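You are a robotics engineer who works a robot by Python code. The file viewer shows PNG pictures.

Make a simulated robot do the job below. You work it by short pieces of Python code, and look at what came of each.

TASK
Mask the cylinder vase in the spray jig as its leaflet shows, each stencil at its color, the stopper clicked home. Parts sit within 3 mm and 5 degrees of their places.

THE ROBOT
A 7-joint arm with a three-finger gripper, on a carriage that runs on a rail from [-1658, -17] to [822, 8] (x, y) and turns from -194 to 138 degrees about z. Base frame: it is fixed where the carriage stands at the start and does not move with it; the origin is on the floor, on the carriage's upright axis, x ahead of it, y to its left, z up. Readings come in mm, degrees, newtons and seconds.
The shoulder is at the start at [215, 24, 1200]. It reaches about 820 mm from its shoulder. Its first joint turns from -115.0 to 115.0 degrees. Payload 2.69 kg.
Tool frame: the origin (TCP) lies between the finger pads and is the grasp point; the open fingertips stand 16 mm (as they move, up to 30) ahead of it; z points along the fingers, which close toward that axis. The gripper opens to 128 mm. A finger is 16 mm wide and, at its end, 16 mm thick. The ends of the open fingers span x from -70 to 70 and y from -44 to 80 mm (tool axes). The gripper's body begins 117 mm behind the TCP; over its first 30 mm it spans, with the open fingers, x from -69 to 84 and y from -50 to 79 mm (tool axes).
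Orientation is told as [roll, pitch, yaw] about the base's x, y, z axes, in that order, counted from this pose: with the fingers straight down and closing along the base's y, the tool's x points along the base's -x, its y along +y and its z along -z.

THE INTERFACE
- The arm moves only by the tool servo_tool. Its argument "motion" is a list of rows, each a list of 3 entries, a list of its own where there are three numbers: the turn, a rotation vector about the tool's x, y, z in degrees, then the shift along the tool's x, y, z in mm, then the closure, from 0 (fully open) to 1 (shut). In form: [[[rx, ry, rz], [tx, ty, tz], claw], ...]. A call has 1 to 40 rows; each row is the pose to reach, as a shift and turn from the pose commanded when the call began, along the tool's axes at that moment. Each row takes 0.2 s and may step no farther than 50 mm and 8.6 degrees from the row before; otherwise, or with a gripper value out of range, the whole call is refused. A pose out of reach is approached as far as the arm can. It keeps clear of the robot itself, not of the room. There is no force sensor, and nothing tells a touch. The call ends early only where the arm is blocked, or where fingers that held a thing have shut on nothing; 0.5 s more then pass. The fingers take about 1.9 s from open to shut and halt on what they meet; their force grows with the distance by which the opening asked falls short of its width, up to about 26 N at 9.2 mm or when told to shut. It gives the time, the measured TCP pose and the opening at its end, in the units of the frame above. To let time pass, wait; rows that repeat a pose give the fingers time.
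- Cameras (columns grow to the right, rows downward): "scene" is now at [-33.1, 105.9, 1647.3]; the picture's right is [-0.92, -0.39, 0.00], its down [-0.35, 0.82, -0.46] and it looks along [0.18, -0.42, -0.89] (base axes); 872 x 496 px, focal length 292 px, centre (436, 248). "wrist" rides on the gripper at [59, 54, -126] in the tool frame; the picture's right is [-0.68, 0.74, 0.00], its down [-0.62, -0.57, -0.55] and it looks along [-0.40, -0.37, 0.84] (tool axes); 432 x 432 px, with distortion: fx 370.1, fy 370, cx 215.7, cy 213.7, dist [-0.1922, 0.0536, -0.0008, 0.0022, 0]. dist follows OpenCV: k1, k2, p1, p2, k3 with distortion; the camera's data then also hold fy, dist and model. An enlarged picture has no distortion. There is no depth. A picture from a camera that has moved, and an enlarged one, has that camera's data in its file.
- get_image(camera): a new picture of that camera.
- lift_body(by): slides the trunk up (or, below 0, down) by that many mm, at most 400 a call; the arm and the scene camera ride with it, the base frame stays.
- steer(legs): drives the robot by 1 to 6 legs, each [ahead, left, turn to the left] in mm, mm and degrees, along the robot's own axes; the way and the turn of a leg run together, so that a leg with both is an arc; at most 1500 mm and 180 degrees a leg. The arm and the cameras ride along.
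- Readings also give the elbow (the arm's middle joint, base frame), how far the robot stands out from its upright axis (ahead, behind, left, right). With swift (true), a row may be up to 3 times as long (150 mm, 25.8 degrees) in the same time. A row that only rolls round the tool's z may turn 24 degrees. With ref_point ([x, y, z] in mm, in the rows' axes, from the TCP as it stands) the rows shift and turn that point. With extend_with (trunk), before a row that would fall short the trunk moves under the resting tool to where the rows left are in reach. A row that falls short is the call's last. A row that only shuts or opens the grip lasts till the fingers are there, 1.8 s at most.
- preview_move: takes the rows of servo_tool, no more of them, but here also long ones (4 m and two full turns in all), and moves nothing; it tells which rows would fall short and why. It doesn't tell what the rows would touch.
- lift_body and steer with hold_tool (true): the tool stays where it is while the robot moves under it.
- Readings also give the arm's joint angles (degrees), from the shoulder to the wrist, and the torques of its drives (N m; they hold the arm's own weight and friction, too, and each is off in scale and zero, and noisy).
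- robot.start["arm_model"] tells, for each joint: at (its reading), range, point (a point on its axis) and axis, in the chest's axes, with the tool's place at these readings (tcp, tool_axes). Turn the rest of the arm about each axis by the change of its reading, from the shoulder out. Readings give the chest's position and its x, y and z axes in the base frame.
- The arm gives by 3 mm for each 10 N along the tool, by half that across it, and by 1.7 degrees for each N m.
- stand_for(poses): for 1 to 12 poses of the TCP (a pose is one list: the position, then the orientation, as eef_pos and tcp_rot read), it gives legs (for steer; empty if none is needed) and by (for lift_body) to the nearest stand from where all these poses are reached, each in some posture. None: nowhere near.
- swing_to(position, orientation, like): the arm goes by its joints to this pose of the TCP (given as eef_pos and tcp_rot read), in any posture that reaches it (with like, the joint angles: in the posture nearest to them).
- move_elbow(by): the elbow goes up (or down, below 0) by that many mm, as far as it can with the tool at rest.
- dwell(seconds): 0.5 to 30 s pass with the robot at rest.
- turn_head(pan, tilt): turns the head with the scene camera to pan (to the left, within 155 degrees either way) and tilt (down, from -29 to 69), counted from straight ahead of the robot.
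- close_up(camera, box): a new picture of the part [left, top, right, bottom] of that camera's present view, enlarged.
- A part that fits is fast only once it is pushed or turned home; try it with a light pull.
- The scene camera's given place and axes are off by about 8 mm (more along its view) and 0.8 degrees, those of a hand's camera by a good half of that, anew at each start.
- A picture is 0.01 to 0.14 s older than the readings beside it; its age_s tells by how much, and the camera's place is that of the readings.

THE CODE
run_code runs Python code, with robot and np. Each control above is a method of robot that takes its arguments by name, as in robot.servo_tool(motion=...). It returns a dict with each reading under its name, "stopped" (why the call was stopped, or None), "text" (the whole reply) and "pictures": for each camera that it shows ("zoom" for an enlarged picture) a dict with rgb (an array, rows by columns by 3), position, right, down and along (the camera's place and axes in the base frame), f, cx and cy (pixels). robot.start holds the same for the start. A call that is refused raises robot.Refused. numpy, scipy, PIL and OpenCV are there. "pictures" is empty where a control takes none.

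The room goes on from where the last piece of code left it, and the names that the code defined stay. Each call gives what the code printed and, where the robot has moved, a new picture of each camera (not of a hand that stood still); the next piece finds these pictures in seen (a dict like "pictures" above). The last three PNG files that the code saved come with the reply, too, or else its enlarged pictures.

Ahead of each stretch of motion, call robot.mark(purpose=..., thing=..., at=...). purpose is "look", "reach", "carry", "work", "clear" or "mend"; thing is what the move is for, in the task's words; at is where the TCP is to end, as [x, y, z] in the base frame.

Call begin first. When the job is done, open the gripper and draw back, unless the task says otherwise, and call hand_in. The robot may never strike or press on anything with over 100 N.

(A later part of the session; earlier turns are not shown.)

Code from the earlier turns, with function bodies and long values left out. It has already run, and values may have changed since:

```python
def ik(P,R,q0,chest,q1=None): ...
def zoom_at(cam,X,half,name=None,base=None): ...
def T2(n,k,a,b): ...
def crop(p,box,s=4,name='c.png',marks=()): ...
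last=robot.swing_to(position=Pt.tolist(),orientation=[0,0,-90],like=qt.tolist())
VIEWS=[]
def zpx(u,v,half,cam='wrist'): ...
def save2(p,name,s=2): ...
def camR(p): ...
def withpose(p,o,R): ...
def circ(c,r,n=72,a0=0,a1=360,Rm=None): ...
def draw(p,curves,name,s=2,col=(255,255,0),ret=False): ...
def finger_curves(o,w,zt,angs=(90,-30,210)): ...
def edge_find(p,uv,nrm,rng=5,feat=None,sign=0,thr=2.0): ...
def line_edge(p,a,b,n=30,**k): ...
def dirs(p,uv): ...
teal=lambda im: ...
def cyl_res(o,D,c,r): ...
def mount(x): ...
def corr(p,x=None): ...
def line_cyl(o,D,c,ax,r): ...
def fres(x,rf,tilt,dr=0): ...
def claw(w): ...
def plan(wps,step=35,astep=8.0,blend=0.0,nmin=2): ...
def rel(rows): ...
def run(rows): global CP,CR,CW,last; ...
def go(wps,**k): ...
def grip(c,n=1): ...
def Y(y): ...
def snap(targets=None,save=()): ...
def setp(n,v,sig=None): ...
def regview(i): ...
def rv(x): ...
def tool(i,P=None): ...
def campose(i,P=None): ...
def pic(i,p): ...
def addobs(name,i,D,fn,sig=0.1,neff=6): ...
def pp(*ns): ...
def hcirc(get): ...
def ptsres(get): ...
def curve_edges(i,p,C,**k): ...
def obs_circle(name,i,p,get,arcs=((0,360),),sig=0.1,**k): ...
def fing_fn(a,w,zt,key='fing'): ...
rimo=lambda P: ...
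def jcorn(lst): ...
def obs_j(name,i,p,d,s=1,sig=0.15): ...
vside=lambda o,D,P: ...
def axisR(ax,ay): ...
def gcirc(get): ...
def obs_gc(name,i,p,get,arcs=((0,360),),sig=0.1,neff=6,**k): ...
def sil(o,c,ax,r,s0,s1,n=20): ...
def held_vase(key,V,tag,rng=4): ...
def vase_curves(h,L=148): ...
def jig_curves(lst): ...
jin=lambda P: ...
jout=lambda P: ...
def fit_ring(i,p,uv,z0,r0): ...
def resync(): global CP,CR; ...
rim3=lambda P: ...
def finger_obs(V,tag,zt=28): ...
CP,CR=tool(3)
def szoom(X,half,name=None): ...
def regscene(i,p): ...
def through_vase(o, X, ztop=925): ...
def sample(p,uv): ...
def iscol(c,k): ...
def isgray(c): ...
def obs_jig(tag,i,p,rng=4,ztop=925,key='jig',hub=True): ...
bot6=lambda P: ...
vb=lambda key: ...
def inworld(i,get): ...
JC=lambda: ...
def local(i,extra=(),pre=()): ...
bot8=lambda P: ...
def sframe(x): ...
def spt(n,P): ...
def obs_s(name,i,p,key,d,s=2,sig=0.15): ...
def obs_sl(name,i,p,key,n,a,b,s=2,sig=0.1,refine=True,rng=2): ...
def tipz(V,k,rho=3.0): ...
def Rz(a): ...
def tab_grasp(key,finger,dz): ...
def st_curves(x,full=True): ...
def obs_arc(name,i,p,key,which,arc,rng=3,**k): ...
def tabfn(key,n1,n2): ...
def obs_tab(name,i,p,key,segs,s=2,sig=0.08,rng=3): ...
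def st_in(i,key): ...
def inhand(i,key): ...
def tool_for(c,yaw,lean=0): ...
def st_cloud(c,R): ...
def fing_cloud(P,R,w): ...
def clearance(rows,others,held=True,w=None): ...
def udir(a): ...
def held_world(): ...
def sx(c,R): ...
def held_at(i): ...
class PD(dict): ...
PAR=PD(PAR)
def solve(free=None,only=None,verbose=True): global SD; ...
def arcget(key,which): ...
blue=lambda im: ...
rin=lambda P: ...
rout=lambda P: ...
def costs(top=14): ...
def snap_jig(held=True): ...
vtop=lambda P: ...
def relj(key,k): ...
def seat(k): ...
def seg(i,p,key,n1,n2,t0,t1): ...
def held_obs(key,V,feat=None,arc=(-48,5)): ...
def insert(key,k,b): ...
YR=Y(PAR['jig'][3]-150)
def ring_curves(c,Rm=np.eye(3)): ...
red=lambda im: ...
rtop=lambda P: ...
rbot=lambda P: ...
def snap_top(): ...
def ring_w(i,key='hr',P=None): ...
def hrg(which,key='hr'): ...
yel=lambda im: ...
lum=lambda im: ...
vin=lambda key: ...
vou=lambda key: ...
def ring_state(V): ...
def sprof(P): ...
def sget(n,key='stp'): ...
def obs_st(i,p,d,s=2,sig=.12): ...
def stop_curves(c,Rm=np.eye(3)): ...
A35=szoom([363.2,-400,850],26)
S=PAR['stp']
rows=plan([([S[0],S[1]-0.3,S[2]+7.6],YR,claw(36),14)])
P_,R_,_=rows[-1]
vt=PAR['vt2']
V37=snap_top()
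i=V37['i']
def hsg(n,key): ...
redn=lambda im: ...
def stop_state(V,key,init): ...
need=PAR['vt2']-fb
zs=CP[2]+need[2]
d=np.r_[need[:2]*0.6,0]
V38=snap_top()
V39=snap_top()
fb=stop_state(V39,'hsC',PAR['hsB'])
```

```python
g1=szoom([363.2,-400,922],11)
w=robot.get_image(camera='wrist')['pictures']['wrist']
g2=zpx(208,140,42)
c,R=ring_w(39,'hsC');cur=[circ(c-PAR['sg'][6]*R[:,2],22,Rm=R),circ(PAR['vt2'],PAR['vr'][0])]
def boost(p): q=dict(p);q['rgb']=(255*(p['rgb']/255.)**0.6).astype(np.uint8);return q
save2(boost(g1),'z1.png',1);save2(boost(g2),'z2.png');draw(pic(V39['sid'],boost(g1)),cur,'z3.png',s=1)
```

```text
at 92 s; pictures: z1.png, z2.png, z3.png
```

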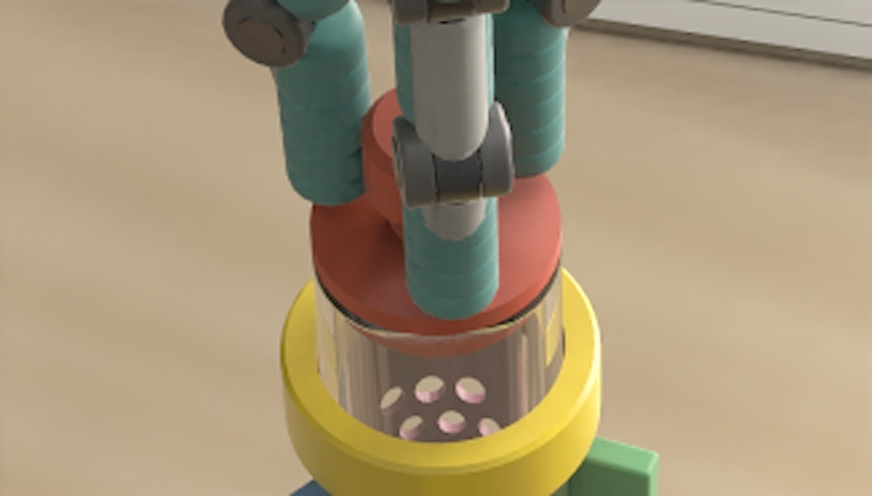

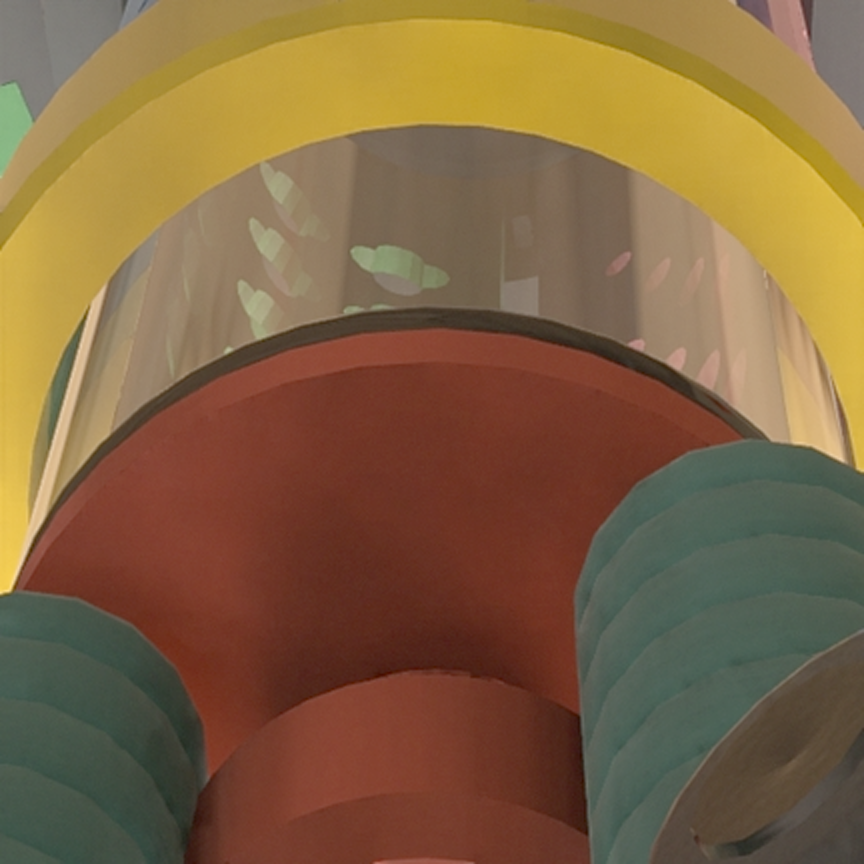

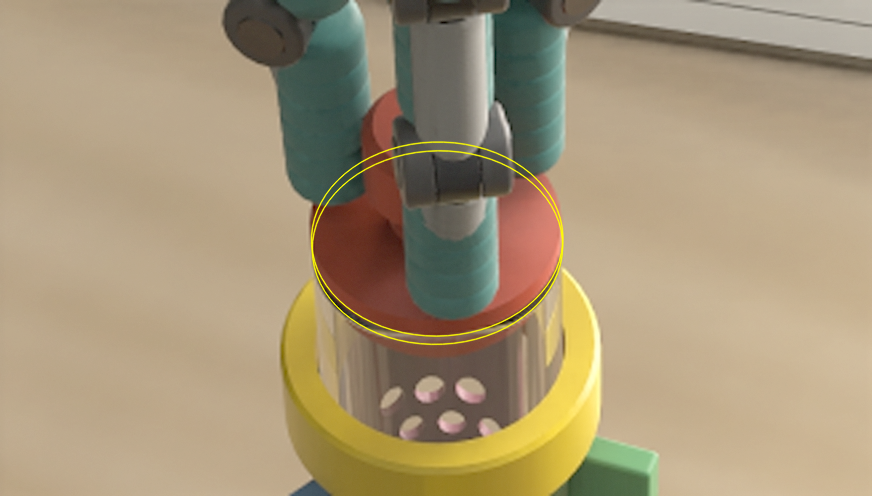

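```python
go([(CP+[0,0.2,-4],CR,1.0,2.5)])
V40=snap_top();fb=stop_state(V40,'hsD',PAR['hsC'])
g2=zpx(208,140,42);save2(boost(g2),'z1.png');save2(V40['sct'],'z2.png',1)
```

```text
rows 3 stopped None t 92.8 | cmd [ 363.33 -399.34  947.6 ] [  0.     0.   -86.28] | meas [363.0, -400.1, 958.9] [0.1, -0.4, -86.4] w 23.1
  q [31.8, 54.5, 19.8, 115.4, -13.7, 51.9, -13.8] tau [1.18, 0.48, -0.04, 1.83, 0.26, -0.32, 0.07] chest [152.8, 2.8, 1120.4]
view 40 tool from cam [ 363.94 -399.46  960.03] [  0.    -0.32 -86.43]
jig pts 77 80 tool [ 363.2  -400.07  959.11] [  0.02  -0.37 -86.35] d [-0.27 -0.29 -0.36 -0.01  0.03  0.06]
  hsD [-0.29 -0.32  7.56  0.57  0.58] +- [0.07 0.1  0.17 0.18 0.25]
flange underside [ 363.19 -400.32  923.82] tilt [-0.58 -0.24] above rim [ 0.2  -0.43  1.57] give [-0.13 -0.73 11.5 ]
at 93 s; pictures: scene, wrist, z1.png, z2.png
```

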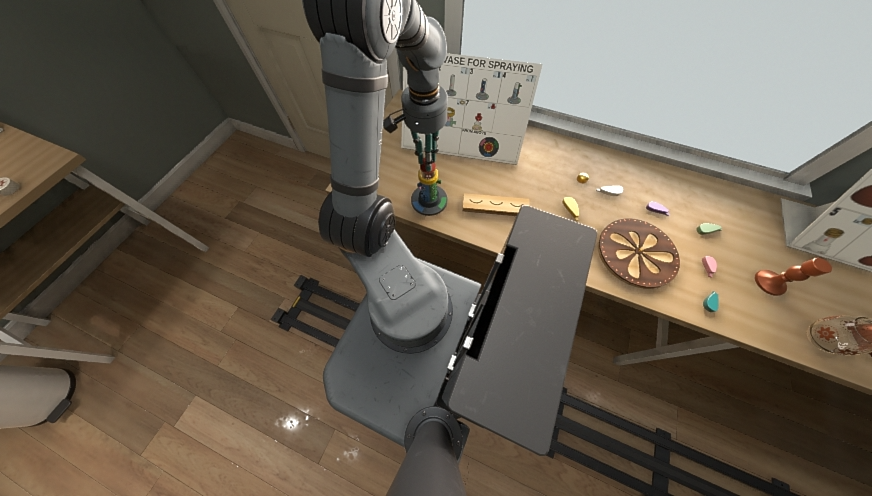

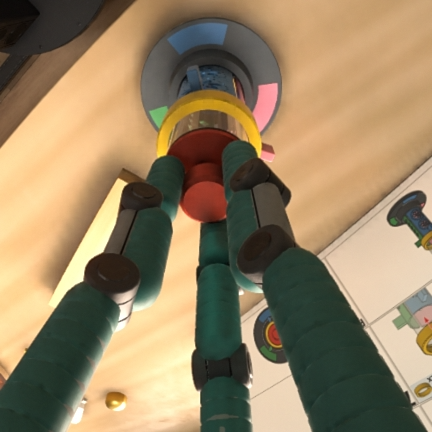

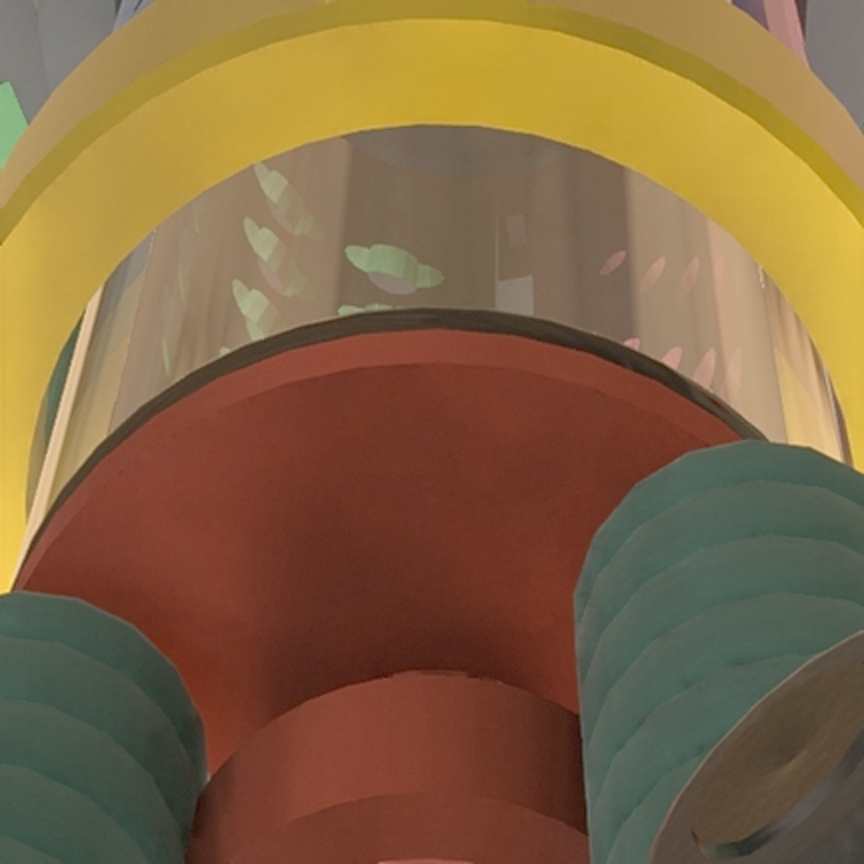

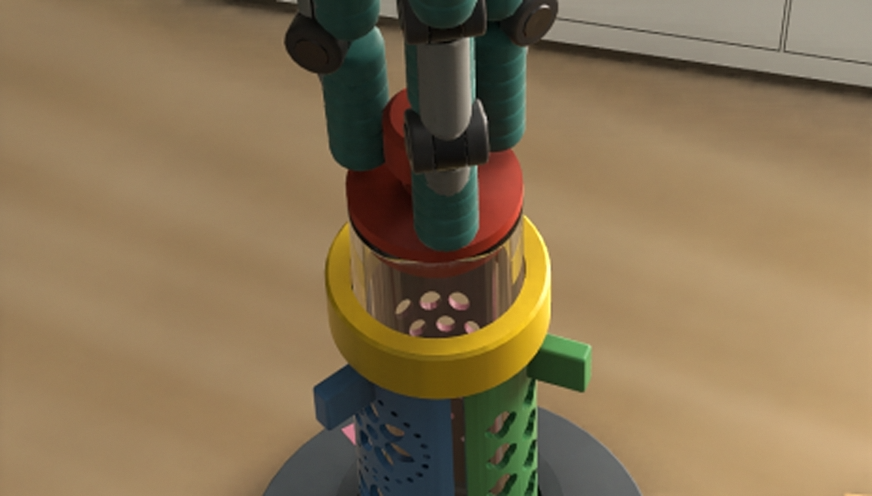

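```python
robot.mark(purpose='work',thing='stopper',at=[363.2,-399.9,962.3])
go([([363.2,-399.8,958],CR,1.0,5),([363.2,-399.8,962.5],CR,1.0,2.2)])
V41=snap_top();fb=stop_state(V41,'hsE',PAR['hsD'])
g2=zpx(208,140,42);save2(boost(g2),'z1.png');save2(V41['sct'],'z2.png',1);save2(V41['sc'],'z3.png',1)
```

```text
rows 6 stopped None t 94.3 | cmd [ 363.2 -399.8  962.5] [  0.     0.   -86.28] | meas [362.4, -400.3, 962.8] [0.0, -0.2, -86.4] w 23.1
  q [32.1, 54.6, 18.9, 115.6, -13.8, 52.9, -14.6] tau [0.34, 0.23, -12.28, -3.57, 0.18, 0.38, 0.04] chest [153.2, 1.5, 1120.5]
view 41 tool from cam [ 361.81 -400.19  962.5 ] [  0.11  -0.1  -86.28]
jig pts 76 80 tool [ 362.44 -400.28  962.12] [  0.08  -0.14 -86.31] d [ 0.33 -0.03 -0.53  0.01 -0.02  0.03]
  hsE [-0.2  -0.22  7.29  0.49  0.67] +- [0.07 0.1  0.17 0.18 0.25]
flange underside [ 362.59 -400.31  927.11] tilt [-0.72 -0.39] above rim [-0.39 -0.42  4.85] give [-0.76 -0.48 -0.38]
at 94 s; pictures: scene, wrist, z1.png, z2.png, z3.png
```

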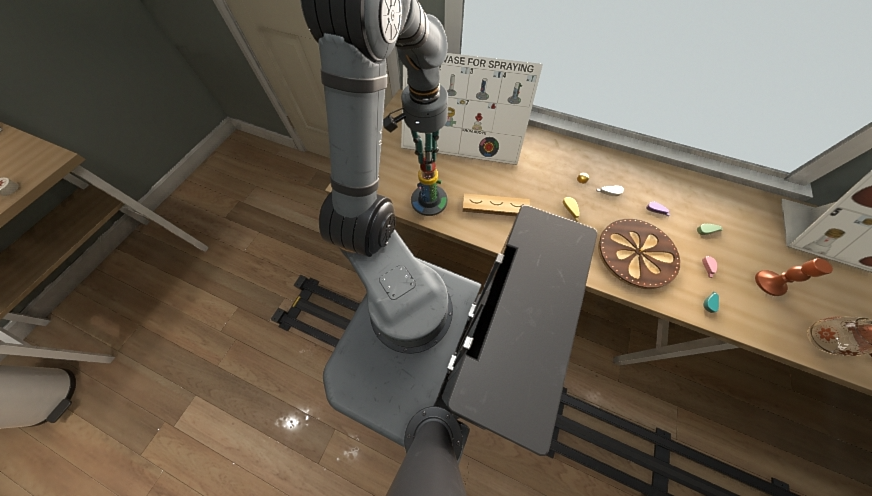

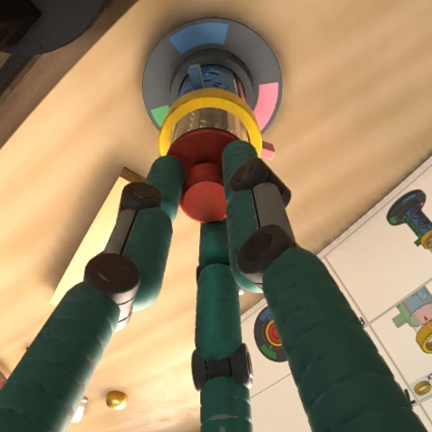

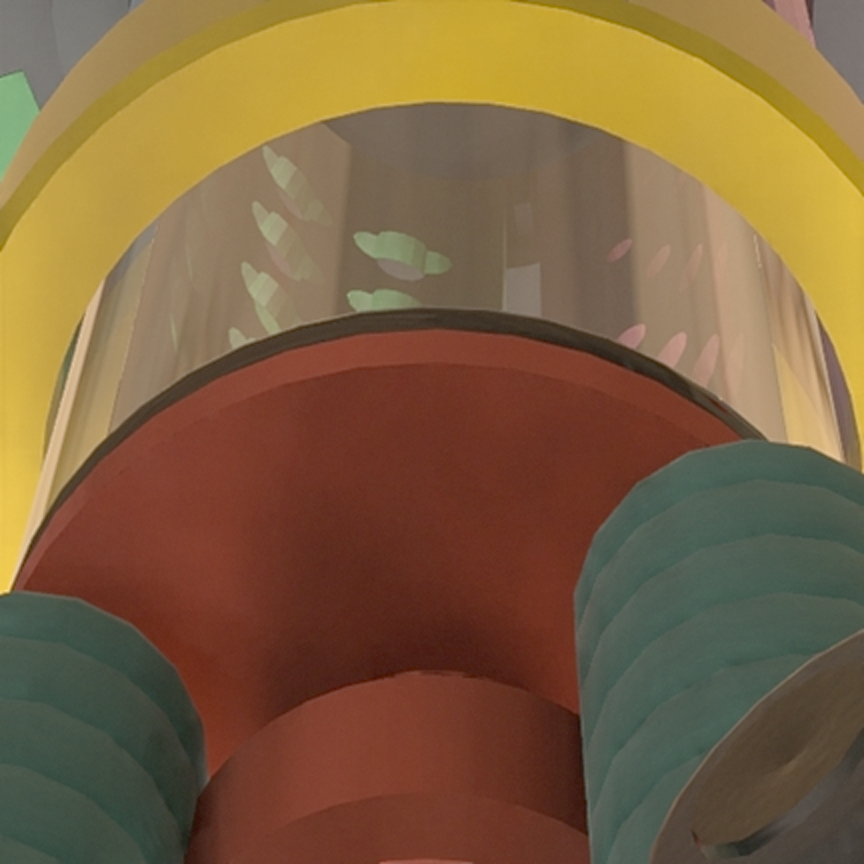

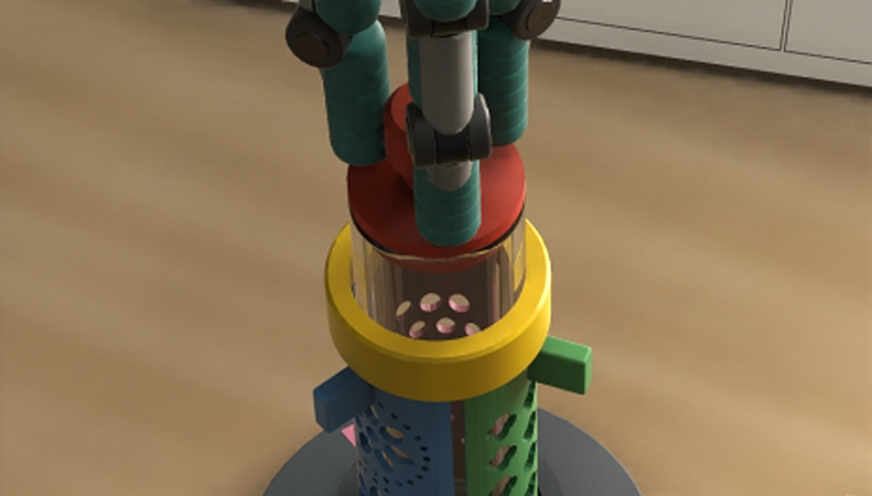

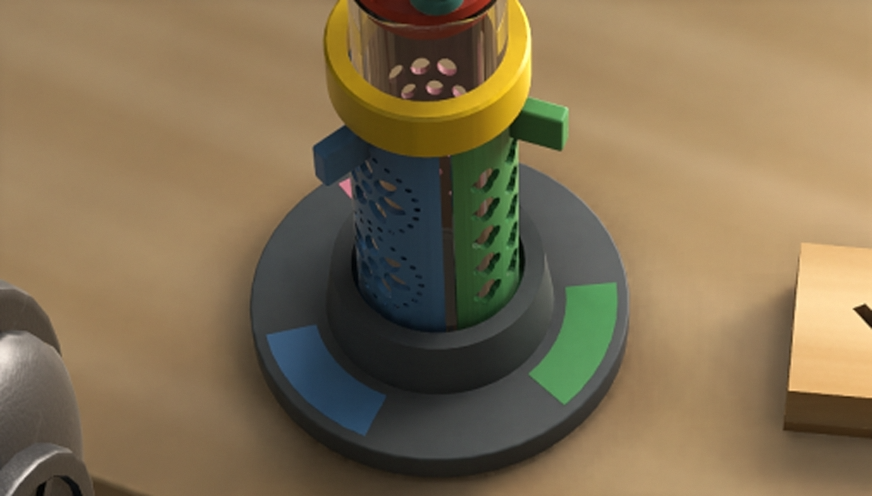

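```python
robot.mark(purpose='work',thing='stopper',at=[363.3,-399.7,958.5])
go([([363.3,-399.7,958.0],CR,1.0,3)])
robot.mark(purpose='clear',thing='stopper',at=[385,-365,1045])
P_=CP+[0,0,0.7]
run([(P_,CR,claw(40)),(P_,CR,claw(56))])
assert last['gripper_width']>45
go([([363.3,-399.7,1010],CR,claw(80),26),([385,-365,1045],CR,claw(110),26)],blend=0.6)
V42=snap(dict(j=([363.2,-400,780],70),a=([363.2,-400,880],80),t=([363.2,-400,915],42)));i=len(VIEWS)-1;regview(i)
for rg in (9,3): obs_jig(str(i),i,V42['j'],rng=rg);local(i)
F=szoom([363.2,-400,855],29)
J=PAR['jig'];ideal=sum([st_curves(seat(k))[5:7] for k in range(3)],[])+ring_curves(np.array([J[0],J[1],896.6]))[1:2]+stop_curves(np.array([J[0],J[1],951.5]))[::3]
draw(pic(i,V42['a']),ideal,'z1.png');draw(pic(V41['sid'],F),ideal,'z2.png',s=1);save2(F,'z3.png',1)
```

```text
rows 3 stopped None t 95.2 | cmd [ 363.3 -399.7  958. ] [  0.     0.   -86.28] | meas [362.6, -401.1, 959.5] [0.0, -0.2, -86.4] w 23.1
  q [32.0, 54.8, 19.4, 115.8, -13.6, 52.0, -14.3] tau [1.15, -0.16, -10.18, -3.7, 0.08, 0.31, 0.15] chest [153.1, 1.8, 1120.7]
rows 2 stopped None t 96.6 | cmd [ 363.3 -399.7  958.7] [  0.     0.   -86.28] | meas [363.0, -399.3, 958.4] [-0.1, -0.2, -86.4] w 56.3
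  q [31.9, 54.7, 19.5, 115.8, -13.6, 51.9, -14.2] tau [1.02, 0.09, -11.85, -4.2, 0.21, 0.19, 0.07] chest [153.1, 1.6, 1120.6]
rows 6 stopped None t 98.3 | cmd [ 385. -365. 1045.] [  0.     0.   -86.28] | meas [383.7, -365.5, 1045.4] [-0.2, 0.0, -86.4] w 109.7
  q [31.0, 51.0, 6.0, 111.5, -20.8, 73.6, -16.2] tau [0.77, -0.15, -8.82, -5.57, 0.14, 0.28, -0.02] chest [153.1, 1.5, 1120.6]
view 42 tool from cam [ 385.46 -365.28 1045.23] [ -0.25   0.   -86.33]
at 98 s; pictures: scene, wrist, z1.png, z2.png, z3.png
```

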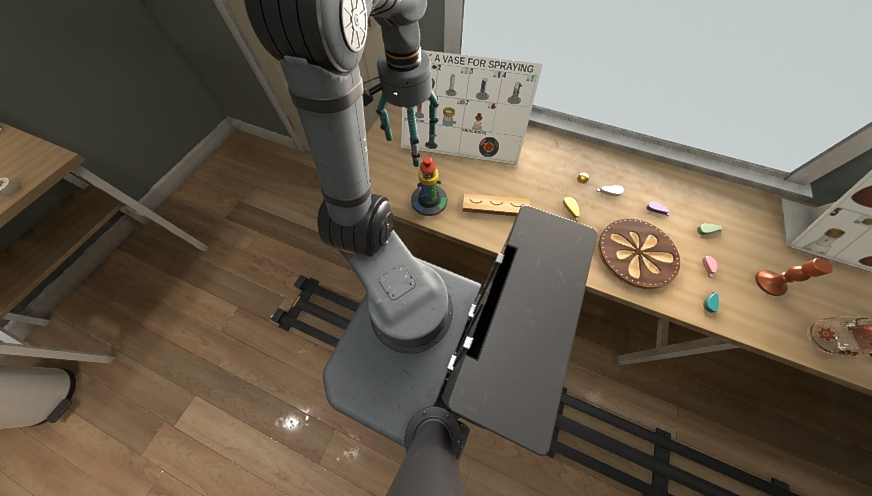

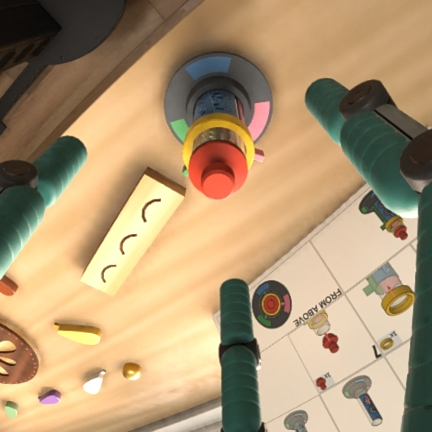

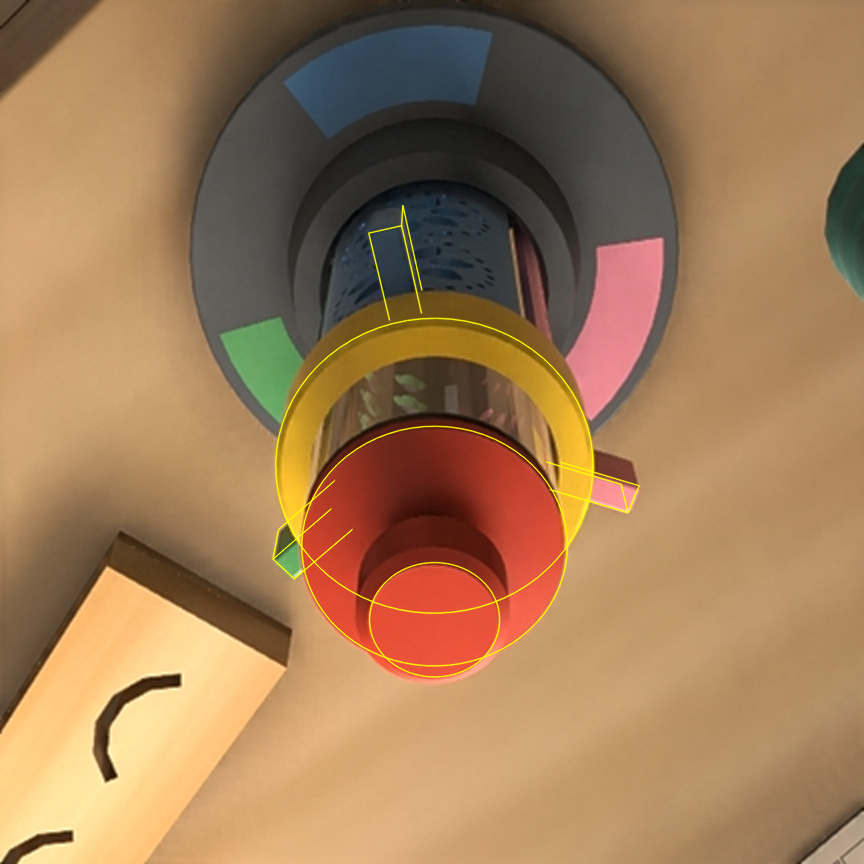

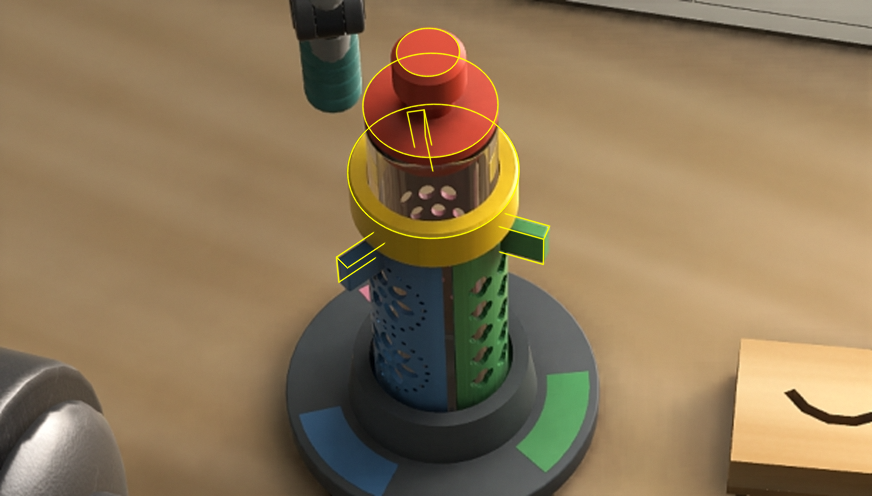

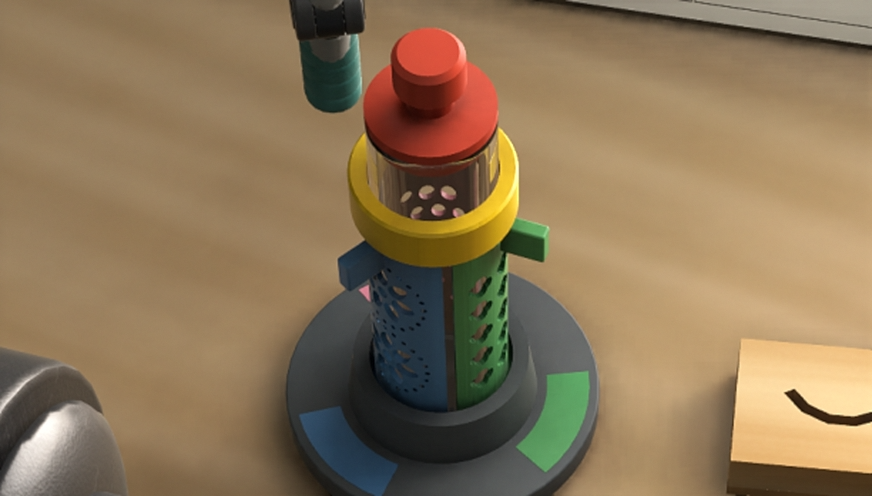

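Request:
hand_in()

```text
Handed in.
```

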